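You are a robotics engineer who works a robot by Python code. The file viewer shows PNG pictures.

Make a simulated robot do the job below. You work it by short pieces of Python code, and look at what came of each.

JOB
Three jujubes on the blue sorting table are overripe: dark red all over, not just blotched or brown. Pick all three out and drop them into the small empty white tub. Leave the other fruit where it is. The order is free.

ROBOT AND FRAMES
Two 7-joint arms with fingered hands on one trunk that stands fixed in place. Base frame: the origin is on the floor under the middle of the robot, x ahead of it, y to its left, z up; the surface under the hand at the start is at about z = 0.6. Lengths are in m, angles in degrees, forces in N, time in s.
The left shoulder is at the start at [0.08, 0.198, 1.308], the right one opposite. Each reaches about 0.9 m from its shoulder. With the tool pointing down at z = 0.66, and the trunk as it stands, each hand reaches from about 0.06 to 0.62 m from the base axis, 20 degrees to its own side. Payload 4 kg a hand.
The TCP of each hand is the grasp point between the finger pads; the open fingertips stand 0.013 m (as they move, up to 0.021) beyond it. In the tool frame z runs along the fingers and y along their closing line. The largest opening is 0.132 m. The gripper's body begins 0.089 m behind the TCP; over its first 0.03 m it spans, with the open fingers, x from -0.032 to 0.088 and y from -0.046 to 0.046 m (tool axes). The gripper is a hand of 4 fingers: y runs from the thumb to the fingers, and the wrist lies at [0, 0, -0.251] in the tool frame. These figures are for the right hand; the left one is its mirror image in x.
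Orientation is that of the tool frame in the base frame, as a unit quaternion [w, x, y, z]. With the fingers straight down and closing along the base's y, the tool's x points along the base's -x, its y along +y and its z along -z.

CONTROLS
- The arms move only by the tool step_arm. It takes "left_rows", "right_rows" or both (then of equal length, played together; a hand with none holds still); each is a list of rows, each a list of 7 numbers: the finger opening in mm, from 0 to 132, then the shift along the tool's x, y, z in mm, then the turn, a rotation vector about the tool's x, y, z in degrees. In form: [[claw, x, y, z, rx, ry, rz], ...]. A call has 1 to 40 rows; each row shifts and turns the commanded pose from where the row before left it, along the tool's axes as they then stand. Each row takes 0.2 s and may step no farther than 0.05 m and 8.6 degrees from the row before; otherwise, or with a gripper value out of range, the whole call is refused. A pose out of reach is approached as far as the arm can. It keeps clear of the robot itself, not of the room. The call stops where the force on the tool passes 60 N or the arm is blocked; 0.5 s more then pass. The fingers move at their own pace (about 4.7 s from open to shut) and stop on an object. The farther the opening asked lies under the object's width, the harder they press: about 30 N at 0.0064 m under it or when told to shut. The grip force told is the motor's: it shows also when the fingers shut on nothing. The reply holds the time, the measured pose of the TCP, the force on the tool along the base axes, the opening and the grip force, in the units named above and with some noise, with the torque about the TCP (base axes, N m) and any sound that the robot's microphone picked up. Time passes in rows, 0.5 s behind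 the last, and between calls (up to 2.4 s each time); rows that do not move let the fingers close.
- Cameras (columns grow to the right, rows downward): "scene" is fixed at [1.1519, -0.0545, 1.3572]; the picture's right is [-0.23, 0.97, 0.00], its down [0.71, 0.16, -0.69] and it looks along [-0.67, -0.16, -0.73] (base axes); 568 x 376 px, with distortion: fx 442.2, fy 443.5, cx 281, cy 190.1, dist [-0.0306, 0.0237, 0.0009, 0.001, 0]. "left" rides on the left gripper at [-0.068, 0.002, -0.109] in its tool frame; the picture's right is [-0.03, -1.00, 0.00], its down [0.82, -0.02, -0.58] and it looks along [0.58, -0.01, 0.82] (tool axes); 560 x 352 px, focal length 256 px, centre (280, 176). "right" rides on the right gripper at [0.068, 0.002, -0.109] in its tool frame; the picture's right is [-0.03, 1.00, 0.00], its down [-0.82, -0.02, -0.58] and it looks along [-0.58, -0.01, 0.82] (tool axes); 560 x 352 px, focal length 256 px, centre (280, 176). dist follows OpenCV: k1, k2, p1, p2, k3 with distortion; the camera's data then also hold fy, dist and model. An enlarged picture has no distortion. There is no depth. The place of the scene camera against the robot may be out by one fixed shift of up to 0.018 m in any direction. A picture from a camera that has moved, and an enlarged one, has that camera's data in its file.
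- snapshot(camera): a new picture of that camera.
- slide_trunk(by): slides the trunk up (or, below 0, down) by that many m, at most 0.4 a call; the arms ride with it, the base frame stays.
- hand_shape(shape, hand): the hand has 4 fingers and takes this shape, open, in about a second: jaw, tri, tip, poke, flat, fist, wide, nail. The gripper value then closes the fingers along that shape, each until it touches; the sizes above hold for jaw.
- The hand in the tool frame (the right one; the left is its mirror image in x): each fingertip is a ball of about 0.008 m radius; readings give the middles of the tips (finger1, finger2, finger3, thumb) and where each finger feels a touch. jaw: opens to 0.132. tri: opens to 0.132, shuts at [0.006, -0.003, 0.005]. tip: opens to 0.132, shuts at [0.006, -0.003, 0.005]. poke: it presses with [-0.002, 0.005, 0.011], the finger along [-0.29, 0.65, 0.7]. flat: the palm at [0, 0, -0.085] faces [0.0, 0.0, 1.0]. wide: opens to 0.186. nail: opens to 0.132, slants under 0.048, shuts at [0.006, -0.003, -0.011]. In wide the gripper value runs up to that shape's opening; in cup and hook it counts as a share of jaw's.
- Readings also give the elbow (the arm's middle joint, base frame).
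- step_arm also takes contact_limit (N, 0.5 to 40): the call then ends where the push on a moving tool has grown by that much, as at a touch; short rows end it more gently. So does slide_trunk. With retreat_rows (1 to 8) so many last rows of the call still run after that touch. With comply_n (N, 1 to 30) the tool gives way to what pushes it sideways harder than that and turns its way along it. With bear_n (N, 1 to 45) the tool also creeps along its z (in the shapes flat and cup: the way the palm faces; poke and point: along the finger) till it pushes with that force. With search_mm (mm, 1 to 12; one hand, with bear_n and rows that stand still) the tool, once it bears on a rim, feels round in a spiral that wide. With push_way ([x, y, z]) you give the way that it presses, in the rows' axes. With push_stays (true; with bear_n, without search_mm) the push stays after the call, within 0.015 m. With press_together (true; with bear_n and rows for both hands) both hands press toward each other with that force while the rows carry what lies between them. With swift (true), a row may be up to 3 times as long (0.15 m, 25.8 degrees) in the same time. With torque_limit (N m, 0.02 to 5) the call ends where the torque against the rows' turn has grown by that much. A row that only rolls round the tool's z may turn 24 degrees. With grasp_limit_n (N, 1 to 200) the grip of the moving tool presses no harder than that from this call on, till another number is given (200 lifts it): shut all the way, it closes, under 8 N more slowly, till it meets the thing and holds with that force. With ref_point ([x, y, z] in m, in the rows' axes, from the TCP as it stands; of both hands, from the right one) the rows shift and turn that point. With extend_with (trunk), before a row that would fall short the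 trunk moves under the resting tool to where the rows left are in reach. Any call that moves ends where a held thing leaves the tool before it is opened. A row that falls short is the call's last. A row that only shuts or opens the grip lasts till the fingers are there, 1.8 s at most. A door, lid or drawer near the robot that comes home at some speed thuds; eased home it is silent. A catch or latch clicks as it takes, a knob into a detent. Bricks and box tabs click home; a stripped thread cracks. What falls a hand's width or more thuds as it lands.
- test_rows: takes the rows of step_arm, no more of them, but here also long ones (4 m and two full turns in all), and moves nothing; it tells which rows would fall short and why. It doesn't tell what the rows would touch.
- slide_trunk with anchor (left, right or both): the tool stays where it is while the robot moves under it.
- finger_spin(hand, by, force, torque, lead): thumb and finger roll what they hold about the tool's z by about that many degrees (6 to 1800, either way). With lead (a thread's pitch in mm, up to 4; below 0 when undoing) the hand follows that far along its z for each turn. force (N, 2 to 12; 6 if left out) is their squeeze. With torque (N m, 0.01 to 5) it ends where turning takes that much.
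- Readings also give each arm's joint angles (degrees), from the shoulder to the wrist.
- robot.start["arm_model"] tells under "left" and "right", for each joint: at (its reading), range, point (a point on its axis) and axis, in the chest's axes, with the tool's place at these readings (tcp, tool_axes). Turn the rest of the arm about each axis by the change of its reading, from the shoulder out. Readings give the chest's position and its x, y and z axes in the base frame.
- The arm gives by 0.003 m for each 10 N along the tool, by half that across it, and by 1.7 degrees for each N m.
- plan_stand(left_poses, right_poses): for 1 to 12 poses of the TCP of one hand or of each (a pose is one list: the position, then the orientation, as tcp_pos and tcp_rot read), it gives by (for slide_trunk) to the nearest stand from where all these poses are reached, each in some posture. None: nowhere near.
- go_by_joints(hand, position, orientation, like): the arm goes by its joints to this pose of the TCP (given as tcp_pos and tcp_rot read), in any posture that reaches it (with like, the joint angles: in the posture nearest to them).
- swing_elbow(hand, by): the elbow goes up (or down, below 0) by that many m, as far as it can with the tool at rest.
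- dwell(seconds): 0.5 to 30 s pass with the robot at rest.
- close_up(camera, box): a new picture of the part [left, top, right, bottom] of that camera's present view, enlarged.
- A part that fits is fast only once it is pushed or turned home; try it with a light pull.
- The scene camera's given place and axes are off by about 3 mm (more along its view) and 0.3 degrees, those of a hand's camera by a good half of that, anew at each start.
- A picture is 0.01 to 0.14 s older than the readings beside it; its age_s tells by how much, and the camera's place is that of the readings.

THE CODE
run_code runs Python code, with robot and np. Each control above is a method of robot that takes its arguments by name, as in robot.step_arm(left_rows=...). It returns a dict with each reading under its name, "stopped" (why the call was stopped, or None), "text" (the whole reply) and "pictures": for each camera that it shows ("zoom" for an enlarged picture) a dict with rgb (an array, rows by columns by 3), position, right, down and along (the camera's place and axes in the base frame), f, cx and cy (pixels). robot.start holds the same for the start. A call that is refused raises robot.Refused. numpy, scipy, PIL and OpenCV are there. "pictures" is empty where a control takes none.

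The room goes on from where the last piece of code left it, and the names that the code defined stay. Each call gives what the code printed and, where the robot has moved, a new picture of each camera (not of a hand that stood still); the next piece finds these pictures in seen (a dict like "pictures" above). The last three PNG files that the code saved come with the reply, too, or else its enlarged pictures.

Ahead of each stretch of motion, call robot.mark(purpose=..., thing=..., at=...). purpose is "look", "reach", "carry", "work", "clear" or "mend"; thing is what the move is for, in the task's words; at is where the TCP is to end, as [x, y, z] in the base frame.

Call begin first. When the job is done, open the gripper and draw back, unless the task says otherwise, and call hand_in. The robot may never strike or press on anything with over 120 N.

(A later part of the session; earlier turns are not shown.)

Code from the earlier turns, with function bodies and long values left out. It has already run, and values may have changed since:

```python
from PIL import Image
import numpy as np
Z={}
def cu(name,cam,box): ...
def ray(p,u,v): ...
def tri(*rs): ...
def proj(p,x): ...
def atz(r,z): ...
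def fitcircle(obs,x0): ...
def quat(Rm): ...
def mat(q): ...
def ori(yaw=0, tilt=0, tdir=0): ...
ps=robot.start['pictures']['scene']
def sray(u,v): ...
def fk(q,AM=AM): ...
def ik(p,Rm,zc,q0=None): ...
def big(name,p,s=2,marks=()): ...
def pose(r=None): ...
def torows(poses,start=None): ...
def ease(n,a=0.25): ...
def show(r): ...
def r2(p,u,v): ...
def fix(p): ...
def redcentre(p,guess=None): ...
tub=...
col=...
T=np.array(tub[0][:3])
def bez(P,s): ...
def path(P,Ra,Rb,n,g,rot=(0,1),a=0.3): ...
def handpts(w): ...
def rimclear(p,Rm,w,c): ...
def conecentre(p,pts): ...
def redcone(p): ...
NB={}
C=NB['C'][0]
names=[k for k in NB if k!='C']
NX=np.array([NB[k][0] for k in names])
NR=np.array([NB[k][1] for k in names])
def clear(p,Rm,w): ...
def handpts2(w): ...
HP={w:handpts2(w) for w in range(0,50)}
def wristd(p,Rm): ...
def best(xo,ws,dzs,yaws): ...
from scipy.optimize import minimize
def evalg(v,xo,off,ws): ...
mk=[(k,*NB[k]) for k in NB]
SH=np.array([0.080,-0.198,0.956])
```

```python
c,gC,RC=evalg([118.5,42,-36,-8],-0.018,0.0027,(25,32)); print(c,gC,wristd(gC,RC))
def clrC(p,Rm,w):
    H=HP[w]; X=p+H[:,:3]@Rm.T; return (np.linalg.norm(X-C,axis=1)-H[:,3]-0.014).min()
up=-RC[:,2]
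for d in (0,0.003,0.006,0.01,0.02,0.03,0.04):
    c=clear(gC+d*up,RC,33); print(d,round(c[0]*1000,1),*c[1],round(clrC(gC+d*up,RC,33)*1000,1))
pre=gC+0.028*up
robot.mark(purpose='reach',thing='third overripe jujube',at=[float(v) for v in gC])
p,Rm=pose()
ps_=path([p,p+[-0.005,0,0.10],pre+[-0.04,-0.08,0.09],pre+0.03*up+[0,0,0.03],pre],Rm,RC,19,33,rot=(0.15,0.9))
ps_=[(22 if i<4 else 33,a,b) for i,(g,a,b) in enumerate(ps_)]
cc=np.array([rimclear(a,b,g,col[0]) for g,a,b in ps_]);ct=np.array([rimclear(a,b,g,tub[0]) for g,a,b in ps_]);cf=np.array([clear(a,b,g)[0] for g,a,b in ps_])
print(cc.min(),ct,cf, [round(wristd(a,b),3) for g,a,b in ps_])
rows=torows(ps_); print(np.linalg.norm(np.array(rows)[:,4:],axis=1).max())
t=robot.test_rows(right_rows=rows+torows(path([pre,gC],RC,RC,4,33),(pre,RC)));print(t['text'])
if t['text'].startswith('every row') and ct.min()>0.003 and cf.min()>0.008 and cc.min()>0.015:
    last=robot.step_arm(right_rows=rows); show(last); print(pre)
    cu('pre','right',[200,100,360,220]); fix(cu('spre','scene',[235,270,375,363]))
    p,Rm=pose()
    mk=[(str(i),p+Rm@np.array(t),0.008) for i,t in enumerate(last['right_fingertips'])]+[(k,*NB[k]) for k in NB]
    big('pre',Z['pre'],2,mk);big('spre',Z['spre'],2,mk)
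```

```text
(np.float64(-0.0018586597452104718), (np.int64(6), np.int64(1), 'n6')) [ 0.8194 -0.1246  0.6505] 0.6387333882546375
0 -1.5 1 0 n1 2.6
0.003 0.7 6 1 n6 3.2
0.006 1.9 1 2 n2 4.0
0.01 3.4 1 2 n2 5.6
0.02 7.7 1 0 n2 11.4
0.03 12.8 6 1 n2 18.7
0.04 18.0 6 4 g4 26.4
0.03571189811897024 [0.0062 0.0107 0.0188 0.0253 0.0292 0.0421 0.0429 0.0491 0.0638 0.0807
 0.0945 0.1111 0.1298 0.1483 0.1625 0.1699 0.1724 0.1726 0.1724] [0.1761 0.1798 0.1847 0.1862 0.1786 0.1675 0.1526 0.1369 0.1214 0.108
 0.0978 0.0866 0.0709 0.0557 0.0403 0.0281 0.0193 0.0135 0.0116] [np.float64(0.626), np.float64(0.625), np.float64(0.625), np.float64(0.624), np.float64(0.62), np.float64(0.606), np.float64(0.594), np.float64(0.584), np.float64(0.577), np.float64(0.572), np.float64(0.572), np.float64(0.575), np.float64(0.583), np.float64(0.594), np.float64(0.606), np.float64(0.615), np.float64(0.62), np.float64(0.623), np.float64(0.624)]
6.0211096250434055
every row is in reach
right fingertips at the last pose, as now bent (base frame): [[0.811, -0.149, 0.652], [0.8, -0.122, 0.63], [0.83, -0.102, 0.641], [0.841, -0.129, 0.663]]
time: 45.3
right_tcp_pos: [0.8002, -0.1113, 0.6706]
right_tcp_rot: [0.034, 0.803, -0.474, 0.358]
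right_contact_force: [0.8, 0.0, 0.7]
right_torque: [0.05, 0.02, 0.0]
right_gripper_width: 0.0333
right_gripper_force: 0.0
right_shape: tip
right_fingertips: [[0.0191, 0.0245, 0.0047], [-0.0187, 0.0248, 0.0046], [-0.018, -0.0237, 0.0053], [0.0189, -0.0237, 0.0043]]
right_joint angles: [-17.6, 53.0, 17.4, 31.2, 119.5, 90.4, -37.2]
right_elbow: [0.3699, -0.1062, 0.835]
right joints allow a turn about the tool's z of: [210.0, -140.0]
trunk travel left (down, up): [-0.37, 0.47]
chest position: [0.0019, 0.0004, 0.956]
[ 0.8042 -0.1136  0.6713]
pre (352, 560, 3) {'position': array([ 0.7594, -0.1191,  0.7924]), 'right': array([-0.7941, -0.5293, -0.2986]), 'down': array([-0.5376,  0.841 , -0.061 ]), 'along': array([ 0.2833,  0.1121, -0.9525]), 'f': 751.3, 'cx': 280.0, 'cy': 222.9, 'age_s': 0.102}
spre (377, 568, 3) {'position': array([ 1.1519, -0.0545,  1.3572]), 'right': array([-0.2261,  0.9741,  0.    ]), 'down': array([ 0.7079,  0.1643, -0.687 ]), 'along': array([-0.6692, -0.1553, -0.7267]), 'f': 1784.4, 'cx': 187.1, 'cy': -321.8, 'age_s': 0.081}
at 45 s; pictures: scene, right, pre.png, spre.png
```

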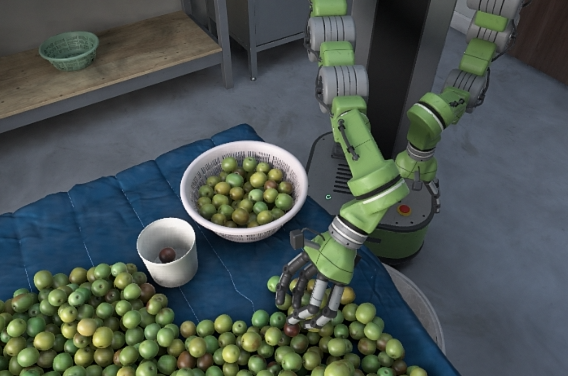

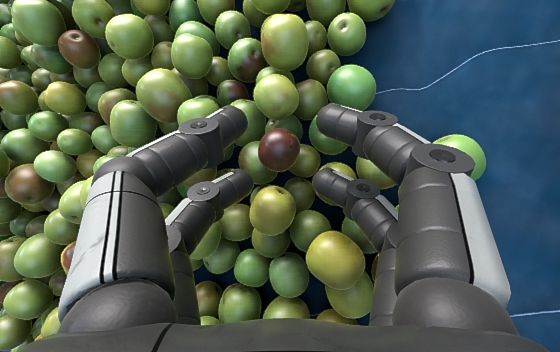

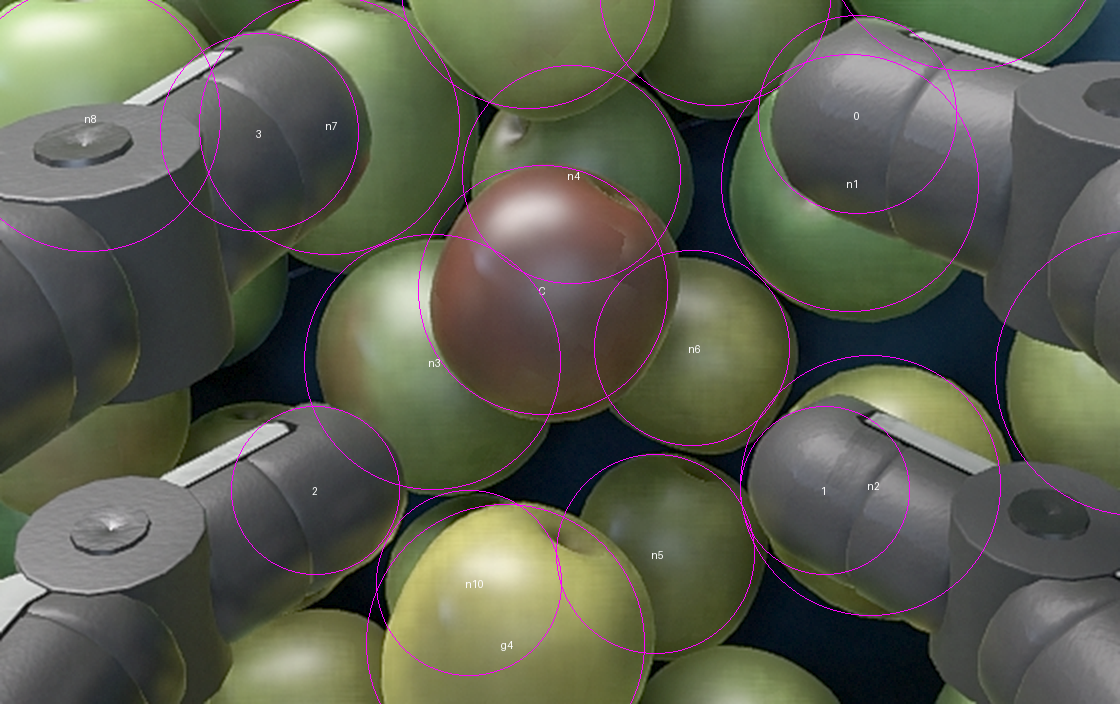

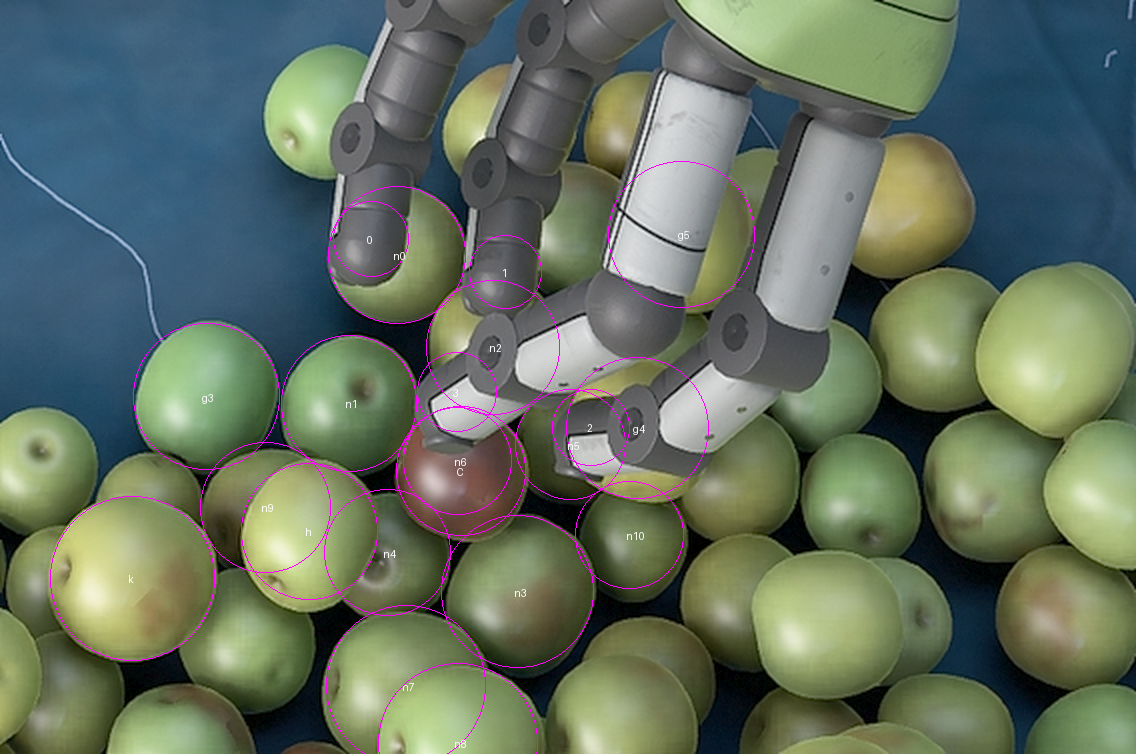

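```python
cu('o1','right',[20,10,150,92]);cu('o2','right',[190,25,320,107]);cu('o3','right',[0,150,200,290])
```

```text
o1 (352, 560, 3) {'position': array([ 0.7594, -0.1191,  0.7924]), 'right': array([-0.7941, -0.5293, -0.2986]), 'down': array([-0.5376,  0.841 , -0.061 ]), 'along': array([ 0.2833,  0.1121, -0.9525]), 'f': 1099.4, 'cx': 1117.1, 'cy': 712.6, 'age_s': 0.102}
o2 (352, 560, 3) {'position': array([ 0.7594, -0.1191,  0.7924]), 'right': array([-0.7941, -0.5293, -0.2986]), 'down': array([-0.5376,  0.841 , -0.061 ]), 'along': array([ 0.2833,  0.1121, -0.9525]), 'f': 1099.4, 'cx': 387.3, 'cy': 648.2, 'age_s': 0.102}
o3 (352, 560, 3) {'position': array([ 0.7594, -0.1191,  0.7924]), 'right': array([-0.7941, -0.5293, -0.2986]), 'down': array([-0.5376,  0.841 , -0.061 ]), 'along': array([ 0.2833,  0.1121, -0.9525]), 'f': 643.9, 'cx': 704.0, 'cy': 65.4, 'age_s': 0.102}
at 45 s; pictures: o1.png, o2.png, o3.png
```

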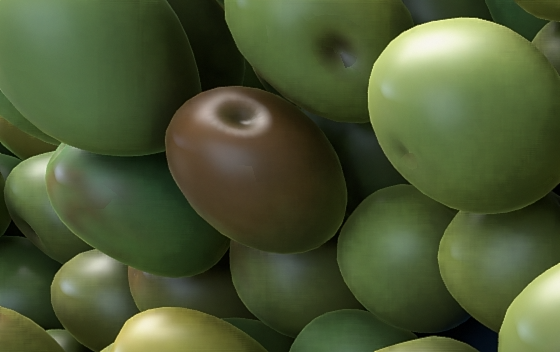

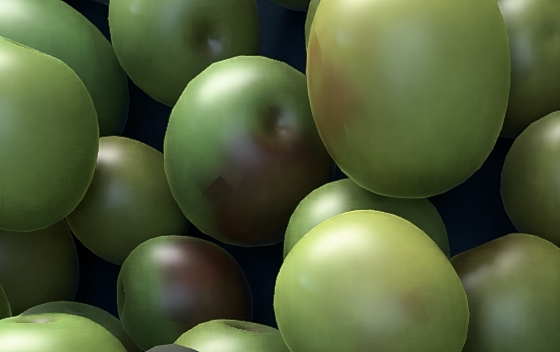

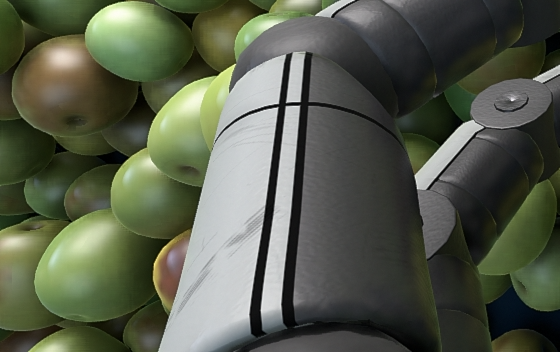

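```python
p,Rm=pose()
tg=gC+0.007*up+np.array([-0.001,0,0])
ps_=path([p,gC+0.018*up+[-0.001,0,0],tg],Rm,RC,6,33)
last=robot.step_arm(right_rows=torows(ps_),contact_limit=4); show(last); print(tg,last['stopped'])
def look():
    cu('pre','right',[200,110,360,230]); fix(cu('spre','scene',[235,280,375,373]))
    p,Rm=pose()
    mk=[(str(i),p+Rm@np.array(t),0.008) for i,t in enumerate(last['right_fingertips'])]+[(k,*NB[k]) for k in NB]
    big('pre',Z['pre'],2,mk);big('spre',Z['spre'],2,mk)
    print('C in tool',Rm.T@(C-p))
look()
```

```text
time: 47.0
right_tcp_pos: [0.816, -0.1222, 0.6554]
right_tcp_rot: [0.033, 0.802, -0.479, 0.354]
right_contact_force: [0.0, -0.6, 0.1]
right_torque: [-0.03, 0.02, 0.01]
right_gripper_width: 0.0333
right_gripper_force: 0.0
right_shape: tip
right_fingertips: [[0.0191, 0.0245, 0.0047], [-0.0187, 0.0248, 0.0046], [-0.018, -0.0237, 0.0053], [0.0189, -0.0237, 0.0043]]
right_joint angles: [-16.2, 60.8, 9.1, 25.8, 121.9, 83.7, -31.9]
right_elbow: [0.3817, -0.1116, 0.8499]
right joints allow a turn about the tool's z of: [200.0, -150.0]
trunk travel left (down, up): [-0.37, 0.47]
chest position: [0.0019, 0.0004, 0.956]
[ 0.8146 -0.1219  0.6557] None
pre (352, 560, 3) {'position': array([ 0.7747, -0.1302,  0.7784]), 'right': array([-0.7998, -0.518 , -0.3031]), 'down': array([-0.5291,  0.847 , -0.0514]), 'along': array([ 0.2833,  0.1192, -0.9516]), 'f': 751.3, 'cx': 280.0, 'cy': 193.6, 'age_s': 0.077}
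spre (377, 568, 3) {'position': array([ 1.1519, -0.0545,  1.3572]), 'right': array([-0.2261,  0.9741,  0.    ]), 'down': array([ 0.7079,  0.1643, -0.687 ]), 'along': array([-0.6692, -0.1553, -0.7267]), 'f': 1784.4, 'cx': 187.1, 'cy': -362.2, 'age_s': 0.09}
C in tool [-0.0185  0.      0.0142]
at 47 s; pictures: scene, right, pre.png, spre.png
```

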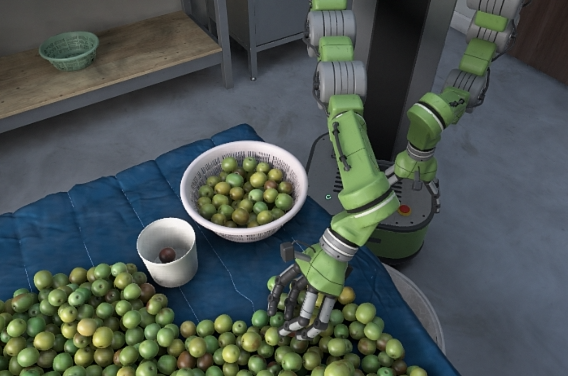

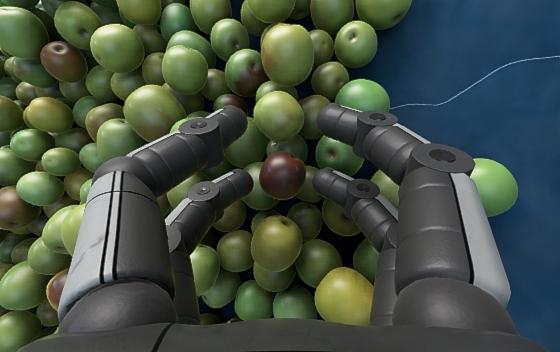

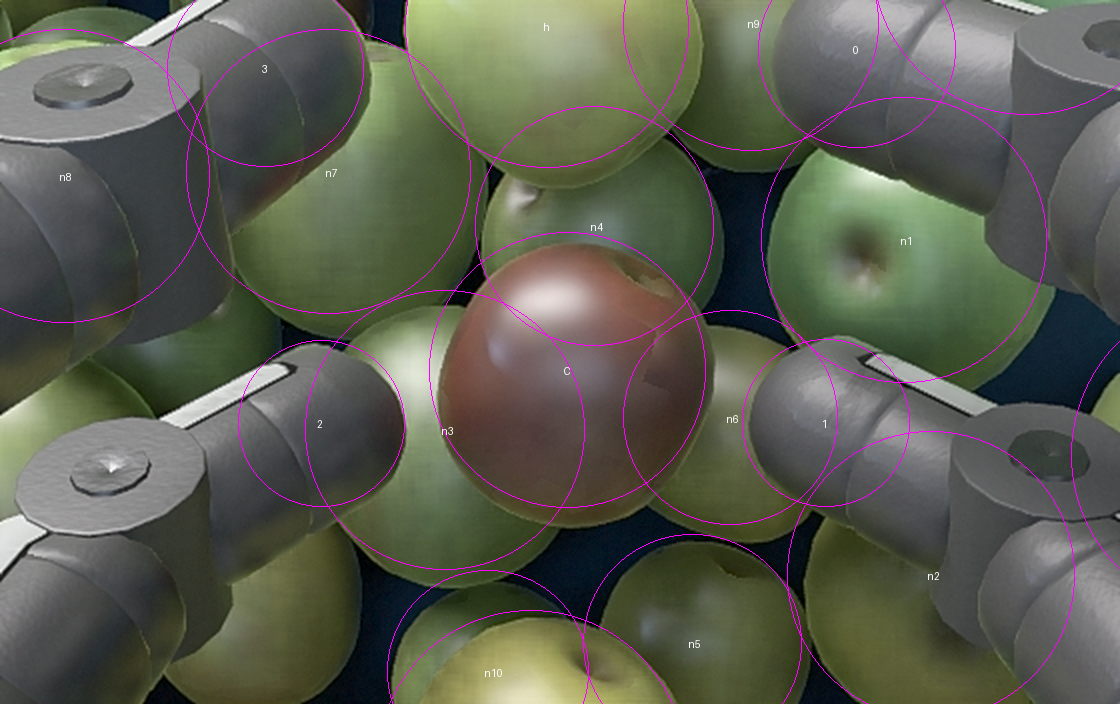

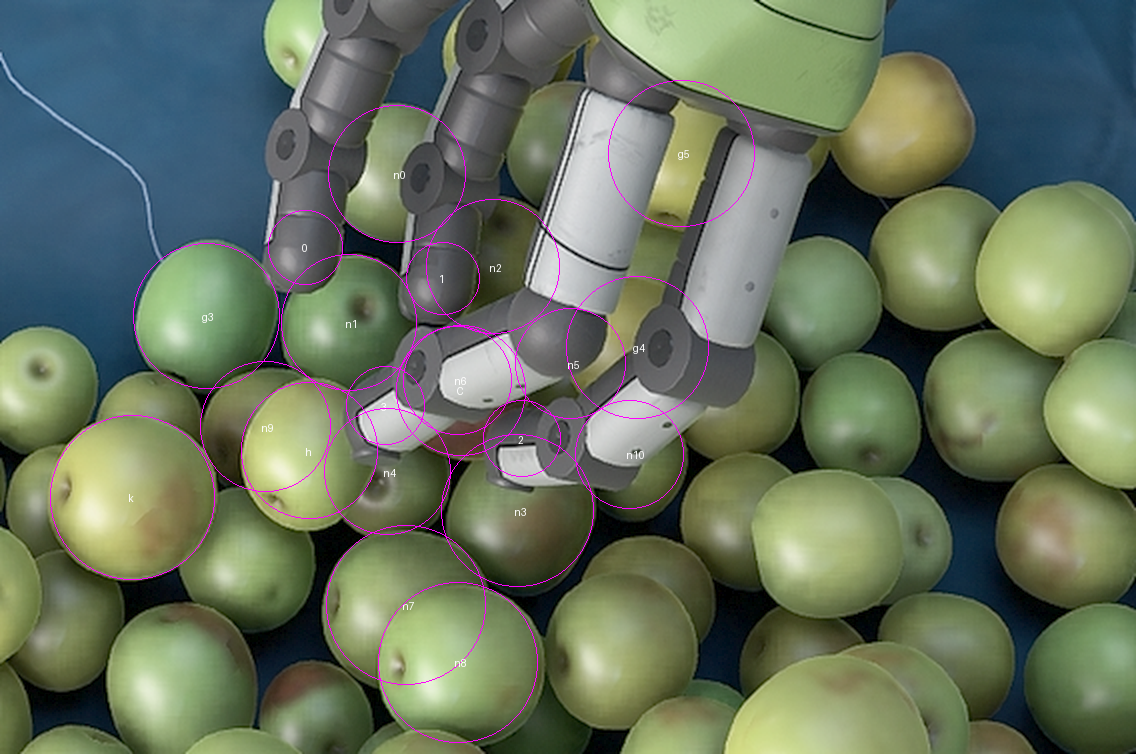

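```python
last=robot.step_arm(right_rows=[[33,-0.4,0,2.4,0,0,0],[33,-0.4,0,2.4,0,0,0],[33,-0.2,0,1.5,0,0,0]],contact_limit=3); show(last); print(last['stopped'])
look()
```

```text
time: 48.0
right_tcp_pos: [0.8198, -0.1241, 0.6502]
right_tcp_rot: [0.033, 0.802, -0.479, 0.354]
right_contact_force: [0.6, -0.2, 0.6]
right_torque: [0.05, -0.01, -0.02]
right_gripper_width: 0.0333
right_gripper_force: 0.2
right_shape: tip
right_fingertips: [[0.0191, 0.0245, 0.0047], [-0.0187, 0.0248, 0.0046], [-0.018, -0.0237, 0.0053], [0.0189, -0.0237, 0.0043]]
right_joint angles: [-15.8, 63.7, 5.9, 23.9, 122.5, 81.2, -30.0]
right_elbow: [0.386, -0.1112, 0.856]
right joints allow a turn about the tool's z of: [200.0, -150.0]
trunk travel left (down, up): [-0.37, 0.47]
chest position: [0.002, 0.0004, 0.956]
None
pre (352, 560, 3) {'position': array([ 0.7797, -0.1333,  0.7735]), 'right': array([-0.7995, -0.5198, -0.3008]), 'down': array([-0.5307,  0.846 , -0.0516]), 'along': array([ 0.2814,  0.1183, -0.9523]), 'f': 751.3, 'cx': 280.0, 'cy': 193.6, 'age_s': 0.078}
spre (377, 568, 3) {'position': array([ 1.1519, -0.0545,  1.3572]), 'right': array([-0.2261,  0.9741,  0.    ]), 'down': array([ 0.7079,  0.1643, -0.687 ]), 'along': array([-0.6692, -0.1553, -0.7267]), 'f': 1784.4, 'cx': 187.1, 'cy': -362.2, 'age_s': 0.091}
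C in tool [-0.0179  0.0005  0.0075]
at 48 s; pictures: scene, right, pre.png, spre.png
```

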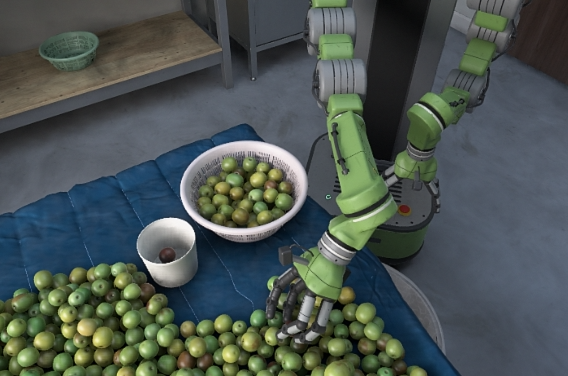

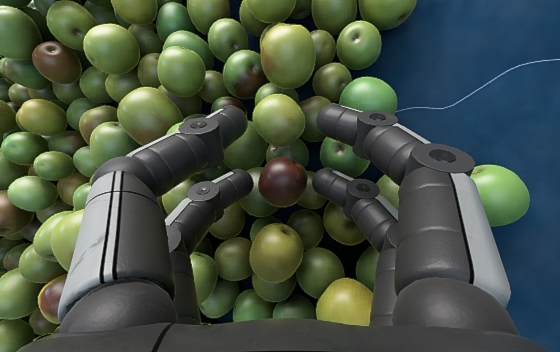

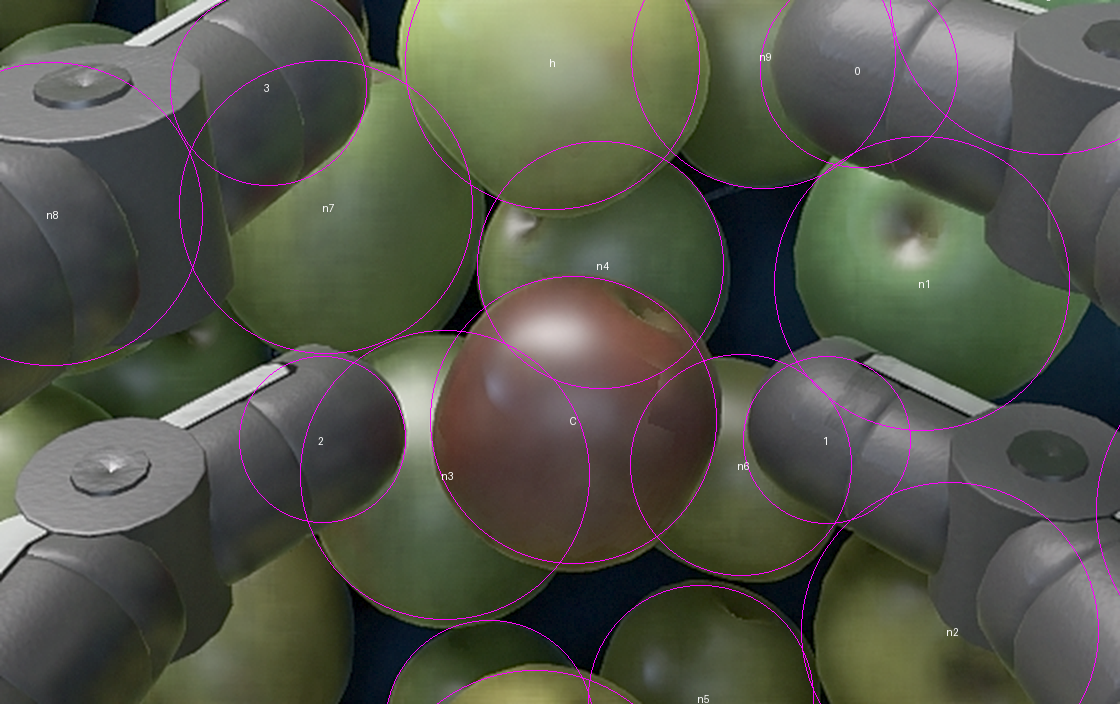

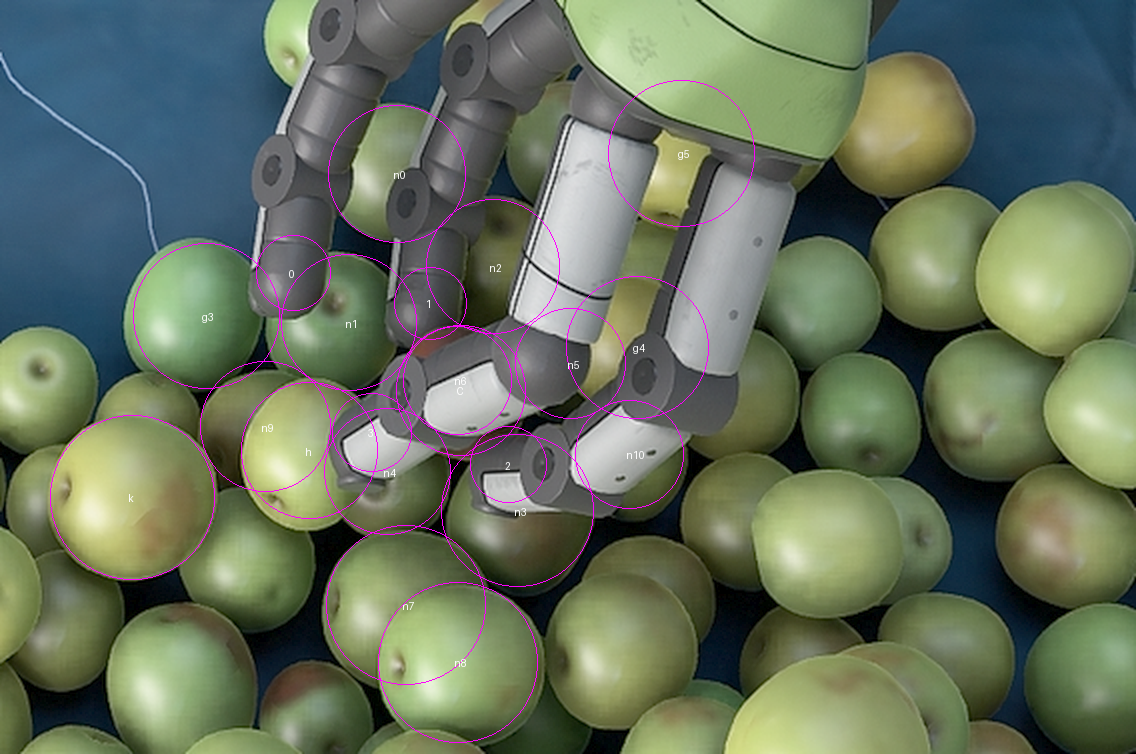

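```python
last=robot.step_arm(right_rows=[[19,0,0,0,0,0,0]]*3,grasp_limit_n=3); show(last); print(last['stopped'])
look()
```

```text
time: 49.2
right_tcp_pos: [0.8194, -0.1242, 0.6504]
right_tcp_rot: [0.032, 0.802, -0.478, 0.356]
right_contact_force: [0.0, 0.1, -0.5]
right_mean force: [-0.14, -0.12, -0.2]
right_torque: [-0.03, 0.03, 0.0]
right_gripper_width: 0.0251
right_gripper_force: 2.6
right_shape: tip
right_fingertips: [[0.018, 0.0145, 0.0048], [-0.0187, 0.0209, 0.0054], [-0.0183, -0.02, 0.0048], [0.019, -0.0169, 0.0042]]
right_touch: [-, [-0.0189, 0.0139, 0.005], [-0.0185, -0.0125, 0.0053], -]
right_joint angles: [-15.8, 63.2, 6.4, 24.3, 122.4, 81.5, -30.2]
right_elbow: [0.391, -0.1115, 0.8557]
right joints allow a turn about the tool's z of: [200.0, -150.0]
trunk travel left (down, up): [-0.37, 0.47]
chest position: [0.002, 0.0004, 0.956]
None
pre (352, 560, 3) {'position': array([ 0.7792, -0.1335,  0.7736]), 'right': array([-0.799 , -0.52  , -0.3019]), 'down': array([-0.531 ,  0.8458, -0.0518]), 'along': array([ 0.2824,  0.1188, -0.952 ]), 'f': 751.3, 'cx': 280.0, 'cy': 193.6, 'age_s': 0.079}
spre (377, 568, 3) {'position': array([ 1.1519, -0.0545,  1.3572]), 'right': array([-0.2261,  0.9741,  0.    ]), 'down': array([ 0.7079,  0.1643, -0.687 ]), 'along': array([-0.6692, -0.1553, -0.7267]), 'f': 1784.4, 'cx': 187.1, 'cy': -362.2, 'age_s': 0.093}
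C in tool [-0.018   0.0003  0.0078]
at 49 s; pictures: scene, right, pre.png, spre.png
```

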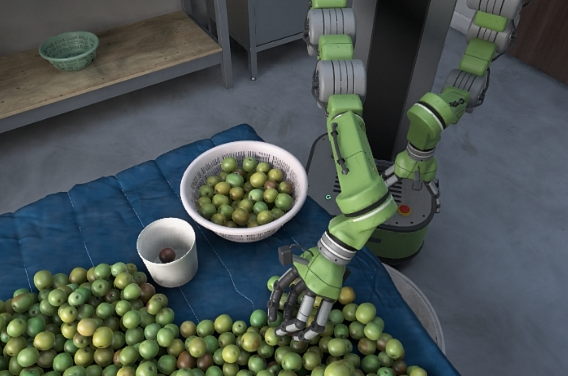

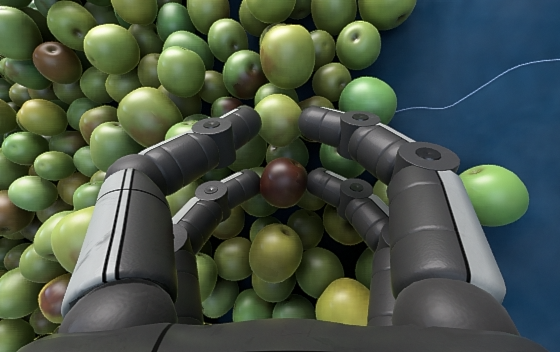

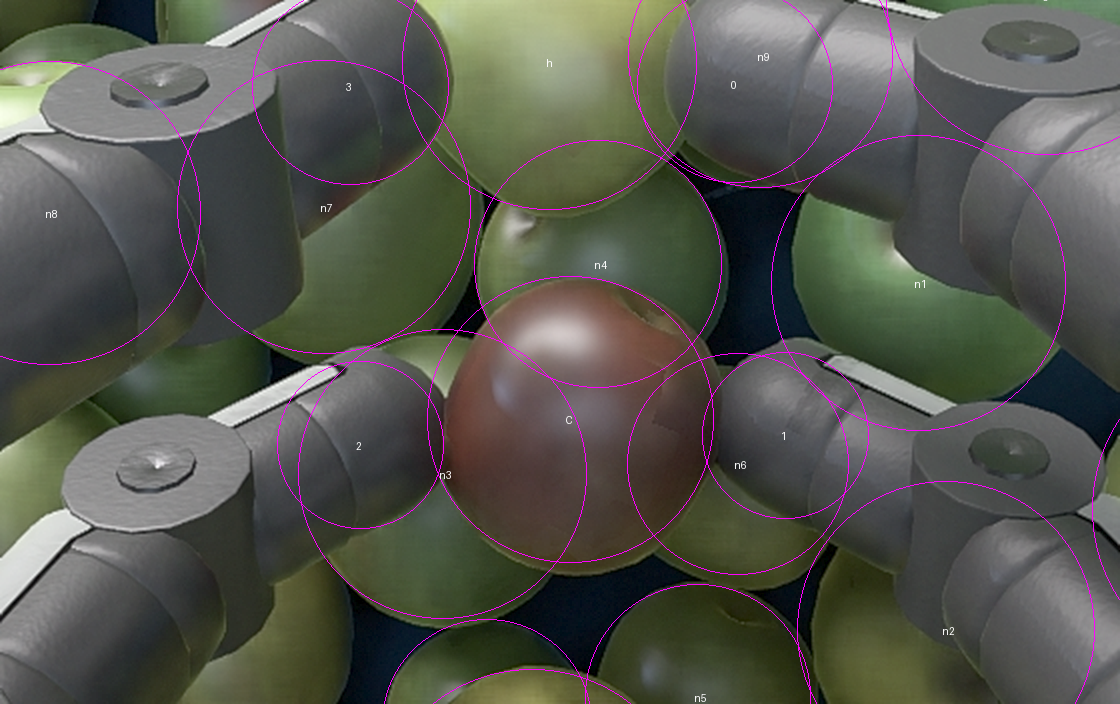

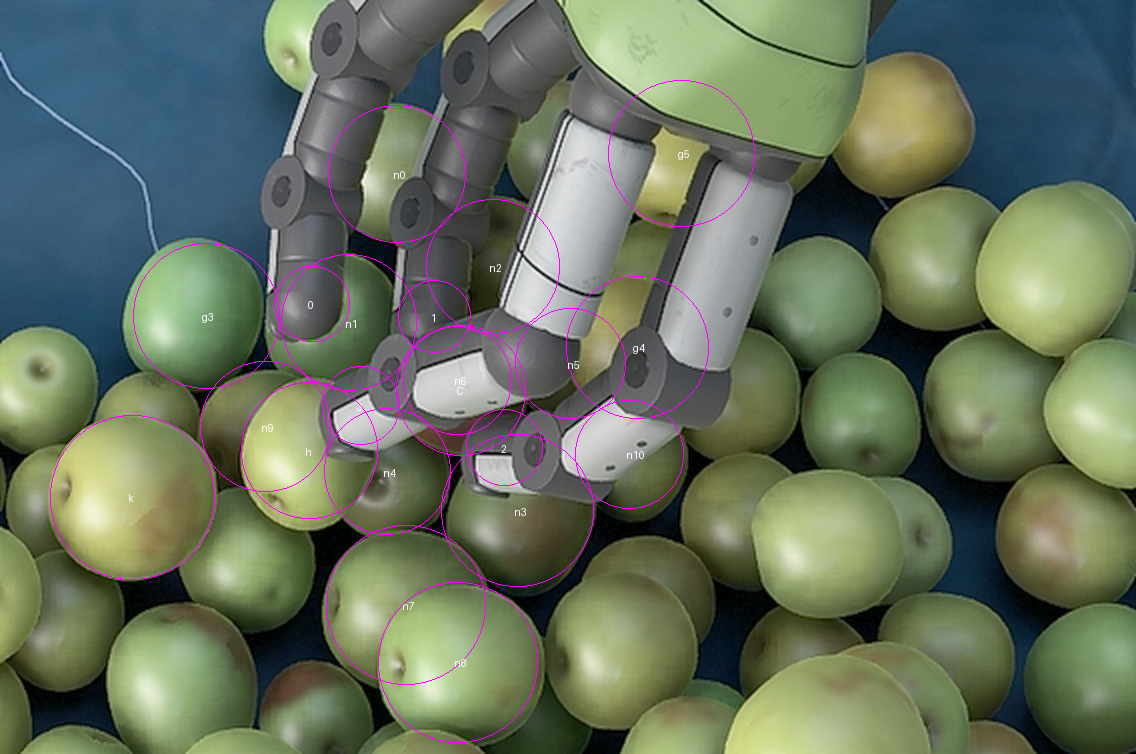

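```python
RT=ori(135,16,-25); gT=T+np.array([0,0,0.003])+0.006*RT[:,0]*[1,1,0]
print([round(rimclear(gT,RT,w,tub[0]),4) for w in (20,26,34)], gT+RT@[-0.018,0,0.005]-T)
robot.mark(purpose='carry',thing='third overripe jujube',at=[float(v) for v in gT])
p,Rm=pose()
last=robot.step_arm(right_rows=torows(path([p,p+[-0.002,0,0.02],p+[-0.008,-0.003,0.038]],Rm,Rm,5,19))); show(last); print(last['stopped'])
cu('pre','right',[200,110,360,230]); big('pre',Z['pre'])
```

```text
[np.float64(0.0081), np.float64(0.0063), np.float64(0.0031)] [-0.0068  0.0077 -0.0065]
time: 50.6
right_tcp_pos: [0.8114, -0.1273, 0.6867]
right_tcp_rot: [0.034, 0.802, -0.48, 0.354]
right_contact_force: [-0.5, 0.1, 0.8]
right_torque: [-0.02, -0.01, 0.03]
right_gripper_width: 0.0251
right_gripper_force: 2.7
right_shape: tip
right_fingertips: [[0.018, 0.0145, 0.0048], [-0.0187, 0.0209, 0.0054], [-0.0183, -0.02, 0.0048], [0.019, -0.0169, 0.0042]]
right_touch: [-, [-0.0178, 0.0143, 0.0049], [-0.018, -0.0128, 0.004], -]
right_joint angles: [-15.8, 56.5, 16.5, 29.0, 120.6, 90.1, -38.4]
right_elbow: [0.379, -0.1137, 0.849]
right joints allow a turn about the tool's z of: [210.0, -140.0]
trunk travel left (down, up): [-0.37, 0.47]
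chest position: [0.002, 0.0004, 0.956]
None
pre (352, 560, 3) {'position': array([ 0.7699, -0.1356,  0.8102]), 'right': array([-0.7995, -0.5189, -0.3027]), 'down': array([-0.5295,  0.8467, -0.0531]), 'along': array([ 0.2839,  0.1177, -0.9516]), 'f': 751.3, 'cx': 280.0, 'cy': 193.6, 'age_s': 0.074}
at 51 s; pictures: scene, right, pre.png
```

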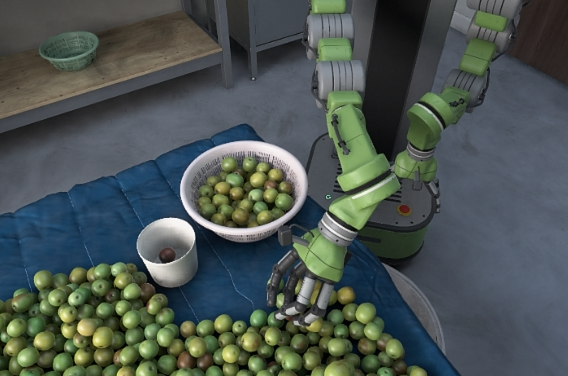

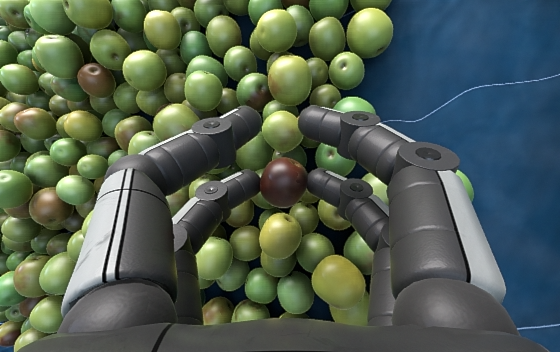

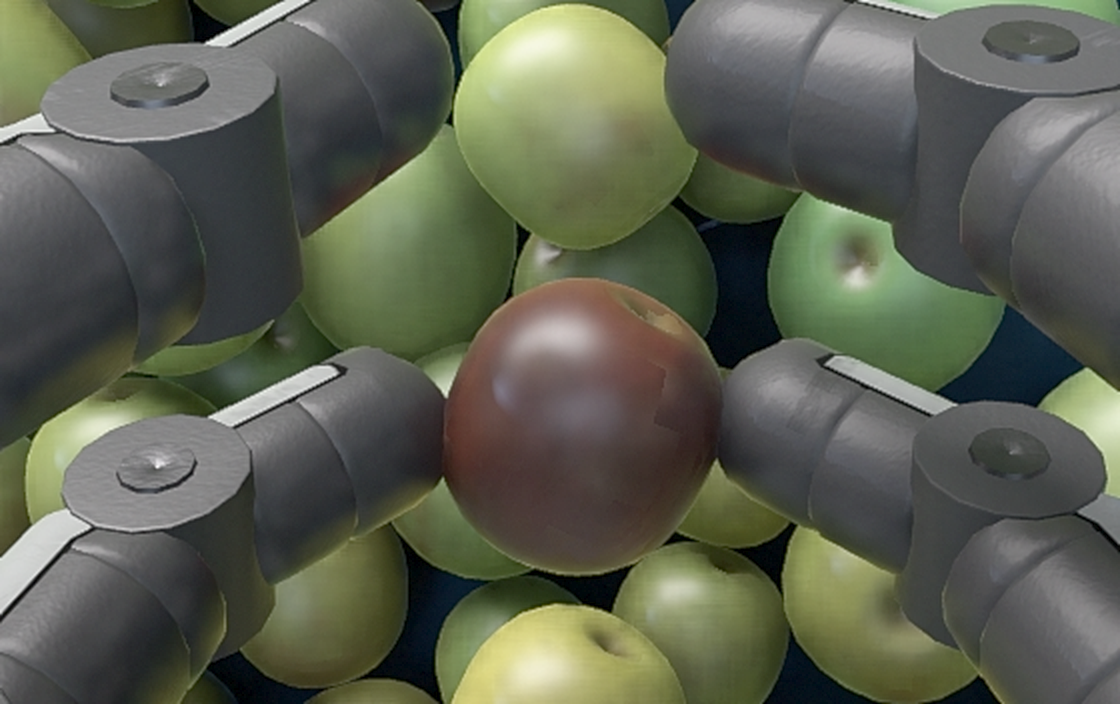

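```python
RT=ori(125,16,-25); gT=T+np.array([0,0,0.008])+0.006*RT[:,0]*[1,1,0]
print([round(rimclear(gT,RT,w,tub[0]),4) for w in (20,26,34)], gT+RT@[-0.018,0,0.005]-T)
robot.mark(purpose='carry',thing='third overripe jujube',at=[float(v) for v in gT])
p,Rm=pose()
ps_=path([p,p+[-0.02,-0.04,0.06],gT+[0.01,0.08,0.06],gT+[-0.003,0.003,0.06],gT],Rm,RT,16,19,rot=(0,0.85))
cc=np.array([rimclear(a,b,25,col[0]) for _,a,b in ps_]);ct=np.array([rimclear(a,b,25,tub[0]) for _,a,b in ps_])
print(cc.min(),ct,np.array([(a+b@[-0.018,0,0.005])[2] for _,a,b in ps_]))
rows=torows(ps_)
t=robot.test_rows(right_rows=rows);print(t['text'])
if t['text'].startswith('every row') and ct.min()>0.008 and cc.min()>0.02:
    last=robot.step_arm(right_rows=rows); show(last); print(gT,rimclear(*pose(),34,tub[0]))
```

```text
[np.float64(0.01), np.float64(0.0077), np.float64(0.0048)] [-0.0053  0.0091 -0.0011]
0.03557671078935709 [0.161  0.1556 0.1459 0.1314 0.1123 0.0927 0.0755 0.06   0.0491 0.0376
 0.0337 0.0316 0.0269 0.0156 0.0095 0.0081] [0.6744 0.6809 0.6904 0.7014 0.7125 0.7216 0.7284 0.7333 0.7362 0.7368
 0.7341 0.7262 0.7133 0.7005 0.6921 0.6893]
every row is in reach
right fingertips at the last pose, as now bent (base frame): [[0.731, -0.405, 0.698], [0.707, -0.38, 0.687], [0.74, -0.356, 0.693], [0.757, -0.387, 0.702]]
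time: 54.7
right_tcp_pos: [0.7329, -0.3818, 0.6994]
right_tcp_rot: [-0.009, 0.878, -0.458, 0.141]
right_contact_force: [0.2, 0.1, 0.0]
right_torque: [0.0, -0.03, -0.01]
right_gripper_width: 0.0251
right_gripper_force: 3.0
right_shape: tip
right_fingertips: [[0.018, 0.0145, 0.0048], [-0.0187, 0.0209, 0.0054], [-0.0183, -0.02, 0.0048], [0.019, -0.0169, 0.0042]]
right_touch: [-, [-0.0182, 0.0133, 0.0052], [-0.0179, -0.0136, 0.005], -]
right_joint angles: [14.8, 53.8, 30.6, 24.8, 139.9, 113.8, -87.7]
right_elbow: [0.3755, -0.2773, 0.8763]
right joints allow a turn about the tool's z of: [260.0, -90.0]
trunk travel left (down, up): [-0.37, 0.47]
chest position: [0.0019, -0.0006, 0.956]
[ 0.7313 -0.3805  0.6984] 0.006143442237473104
at 55 s; pictures: scene, right
```

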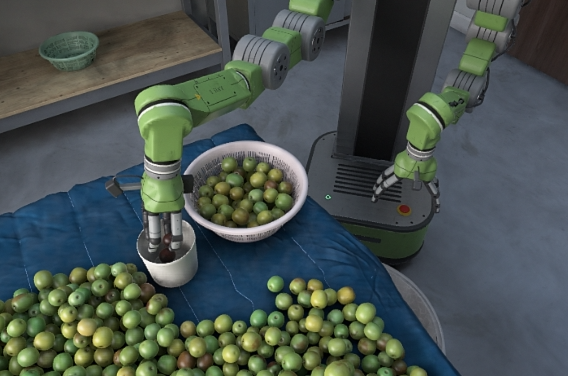

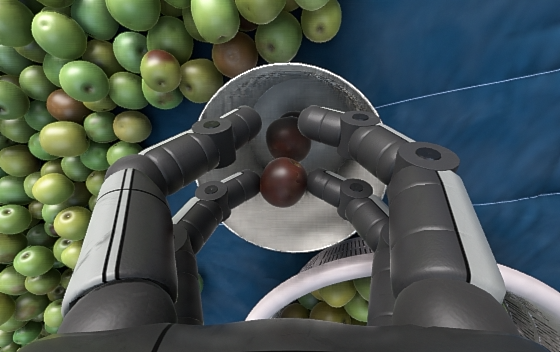

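```python
p,Rm=pose()
end=p+np.array([-0.045,0.0,0.135])
robot.mark(purpose='clear',thing='third overripe jujube',at=[float(v) for v in end])
ps_=path([p,p+[-0.008,0.003,0.07],end],Rm,Rm,10,60)
ps_=[(34,p,Rm)]+[(34 if i<4 else 60,a,b) for i,(g,a,b) in enumerate(ps_)]
print(np.array([rimclear(a,b,g,tub[0]) for g,a,b in ps_]))
rows=torows(ps_); rows[0]=[34,0,0,0,0,0,0]
t=robot.test_rows(right_rows=rows);print(t['text'])
if t['text'].startswith('every row'):
    last=robot.step_arm(right_rows=rows); show(last); print(last['stopped'])
    Pn=robot.snapshot(camera='right')['pictures']['right']
    u=proj(Pn,T-[0,0,0.06]); cu('intub','right',[int(u[0]-80),max(0,int(u[1]-50)),int(u[0]+80),max(0,int(u[1]-50))+100]); big('intub',Z['intub'])
    cu('stub','scene',[105,205,235,291])
```

```text
[0.0061 0.0081 0.0157 0.0282 0.0429 0.0563 0.0755 0.0949 0.111  0.1208
 0.124 ]
every row is in reach
right fingertips at the last pose, as now bent (base frame): [[0.686, -0.405, 0.833], [0.662, -0.379, 0.822], [0.695, -0.355, 0.828], [0.712, -0.387, 0.837]]
time: 57.7
right_tcp_pos: [0.6873, -0.3817, 0.8336]
right_tcp_rot: [-0.009, 0.878, -0.457, 0.142]
right_contact_force: [-0.5, 0.4, -1.0]
right_torque: [0.01, 0.0, -0.02]
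right_gripper_width: 0.0594
right_gripper_force: 0.0
right_shape: tip
right_fingertips: [[0.0178, 0.0367, 0.0044], [-0.0174, 0.0379, 0.0051], [-0.0181, -0.038, 0.0044], [0.0188, -0.0373, 0.0051]]
right_joint angles: [15.9, 54.0, 52.2, 17.2, 126.2, 136.5, -103.2]
right_elbow: [0.3572, -0.2786, 0.9393]
right joints allow a turn about the tool's z of: [290.0, -70.0]
trunk travel left (down, up): [-0.37, 0.47]
chest position: [0.0017, -0.0006, 0.956]
None
intub (352, 560, 3) {'position': array([ 0.6937, -0.4234,  0.9555]), 'right': array([-0.815 , -0.5599, -0.1495]), 'down': array([-0.572 ,  0.736 ,  0.3619]), 'along': array([-0.0926,  0.3804, -0.9202]), 'f': 896.4, 'cx': 301.0, 'cy': 470.0, 'age_s': 0.082}
stub (377, 568, 3) {'position': array([ 1.1519, -0.0545,  1.3572]), 'right': array([-0.2261,  0.9741,  0.    ]), 'down': array([ 0.7079,  0.1643, -0.687 ]), 'along': array([-0.6692, -0.1553, -0.7267]), 'f': 1916.7, 'cx': 767.5, 'cy': -63.1, 'age_s': 0.095}
at 58 s; pictures: scene, right, intub.png, stub.png
```

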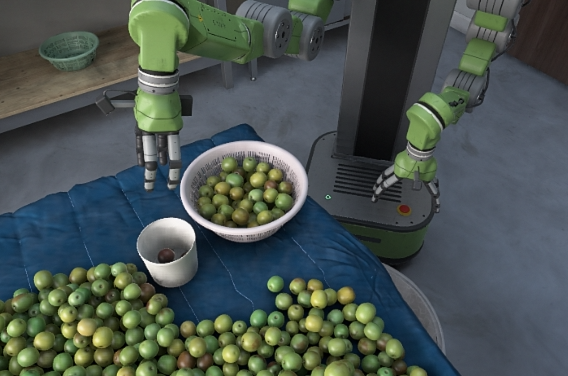

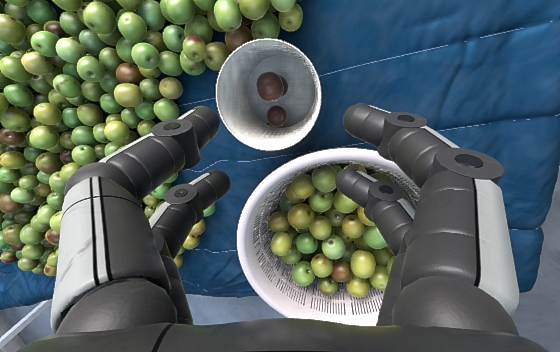

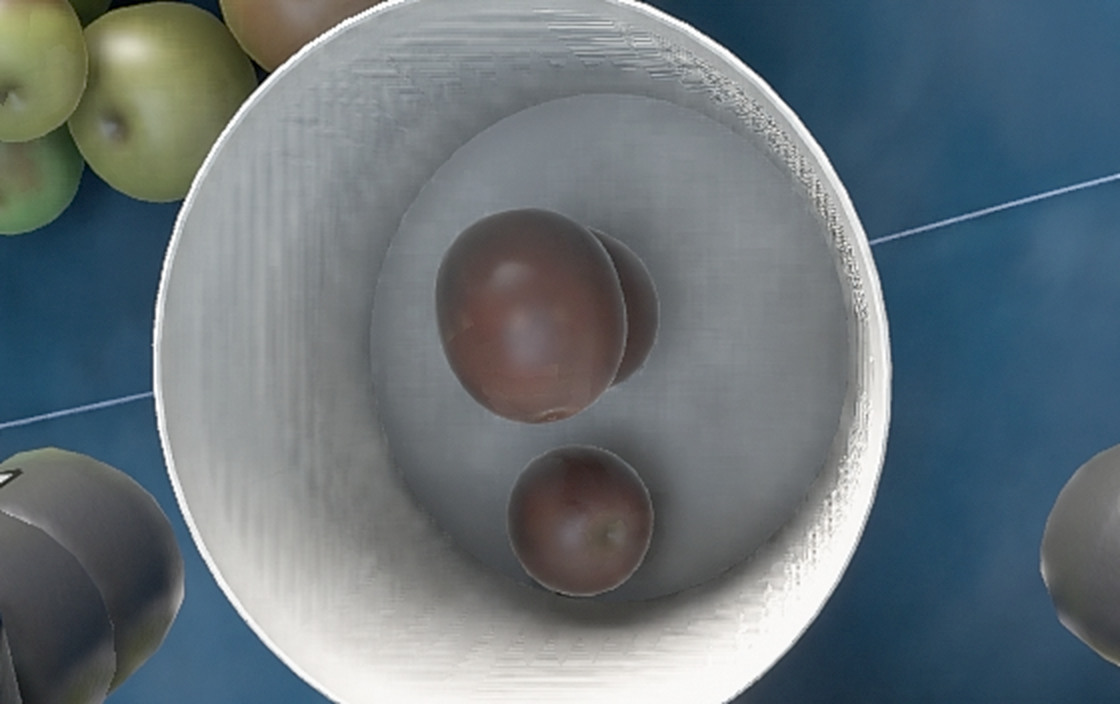

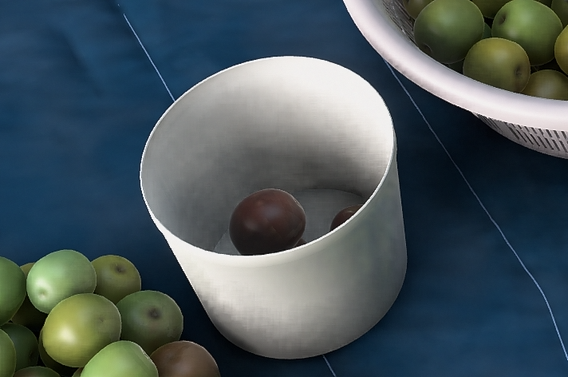

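```python
a0=Z['a']['rgb']; a1=cu('aend','scene',[220,240,400,360])['rgb']
Image.fromarray(np.hstack([a0,a1])).save('cmp.png')
s1=robot.snapshot(camera='scene')['pictures']['scene']['rgb']
Image.fromarray(np.clip(np.abs(s1.astype(int)-ps['rgb'].astype(int))*3,0,255).astype(np.uint8)).resize((1136,752)).save('diff.png')
cu('br','right',[80,15,270,134])
```

```text
aend (377, 568, 3) {'position': array([ 1.1519, -0.0545,  1.3572]), 'right': array([-0.2261,  0.9741,  0.    ]), 'down': array([ 0.7079,  0.1643, -0.687 ]), 'along': array([-0.6692, -0.1553, -0.7267]), 'f': 1384.3, 'cx': 193.0, 'cy': -156.0, 'age_s': 0.095}
br (352, 560, 3) {'position': array([ 0.6937, -0.4234,  0.9555]), 'right': array([-0.815 , -0.5599, -0.1495]), 'down': array([-0.572 ,  0.736 ,  0.3619]), 'along': array([-0.0926,  0.3804, -0.9202]), 'f': 754.8, 'cx': 589.5, 'cy': 475.2, 'age_s': 0.082}
at 58 s; pictures: cmp.png, diff.png, br.png
```

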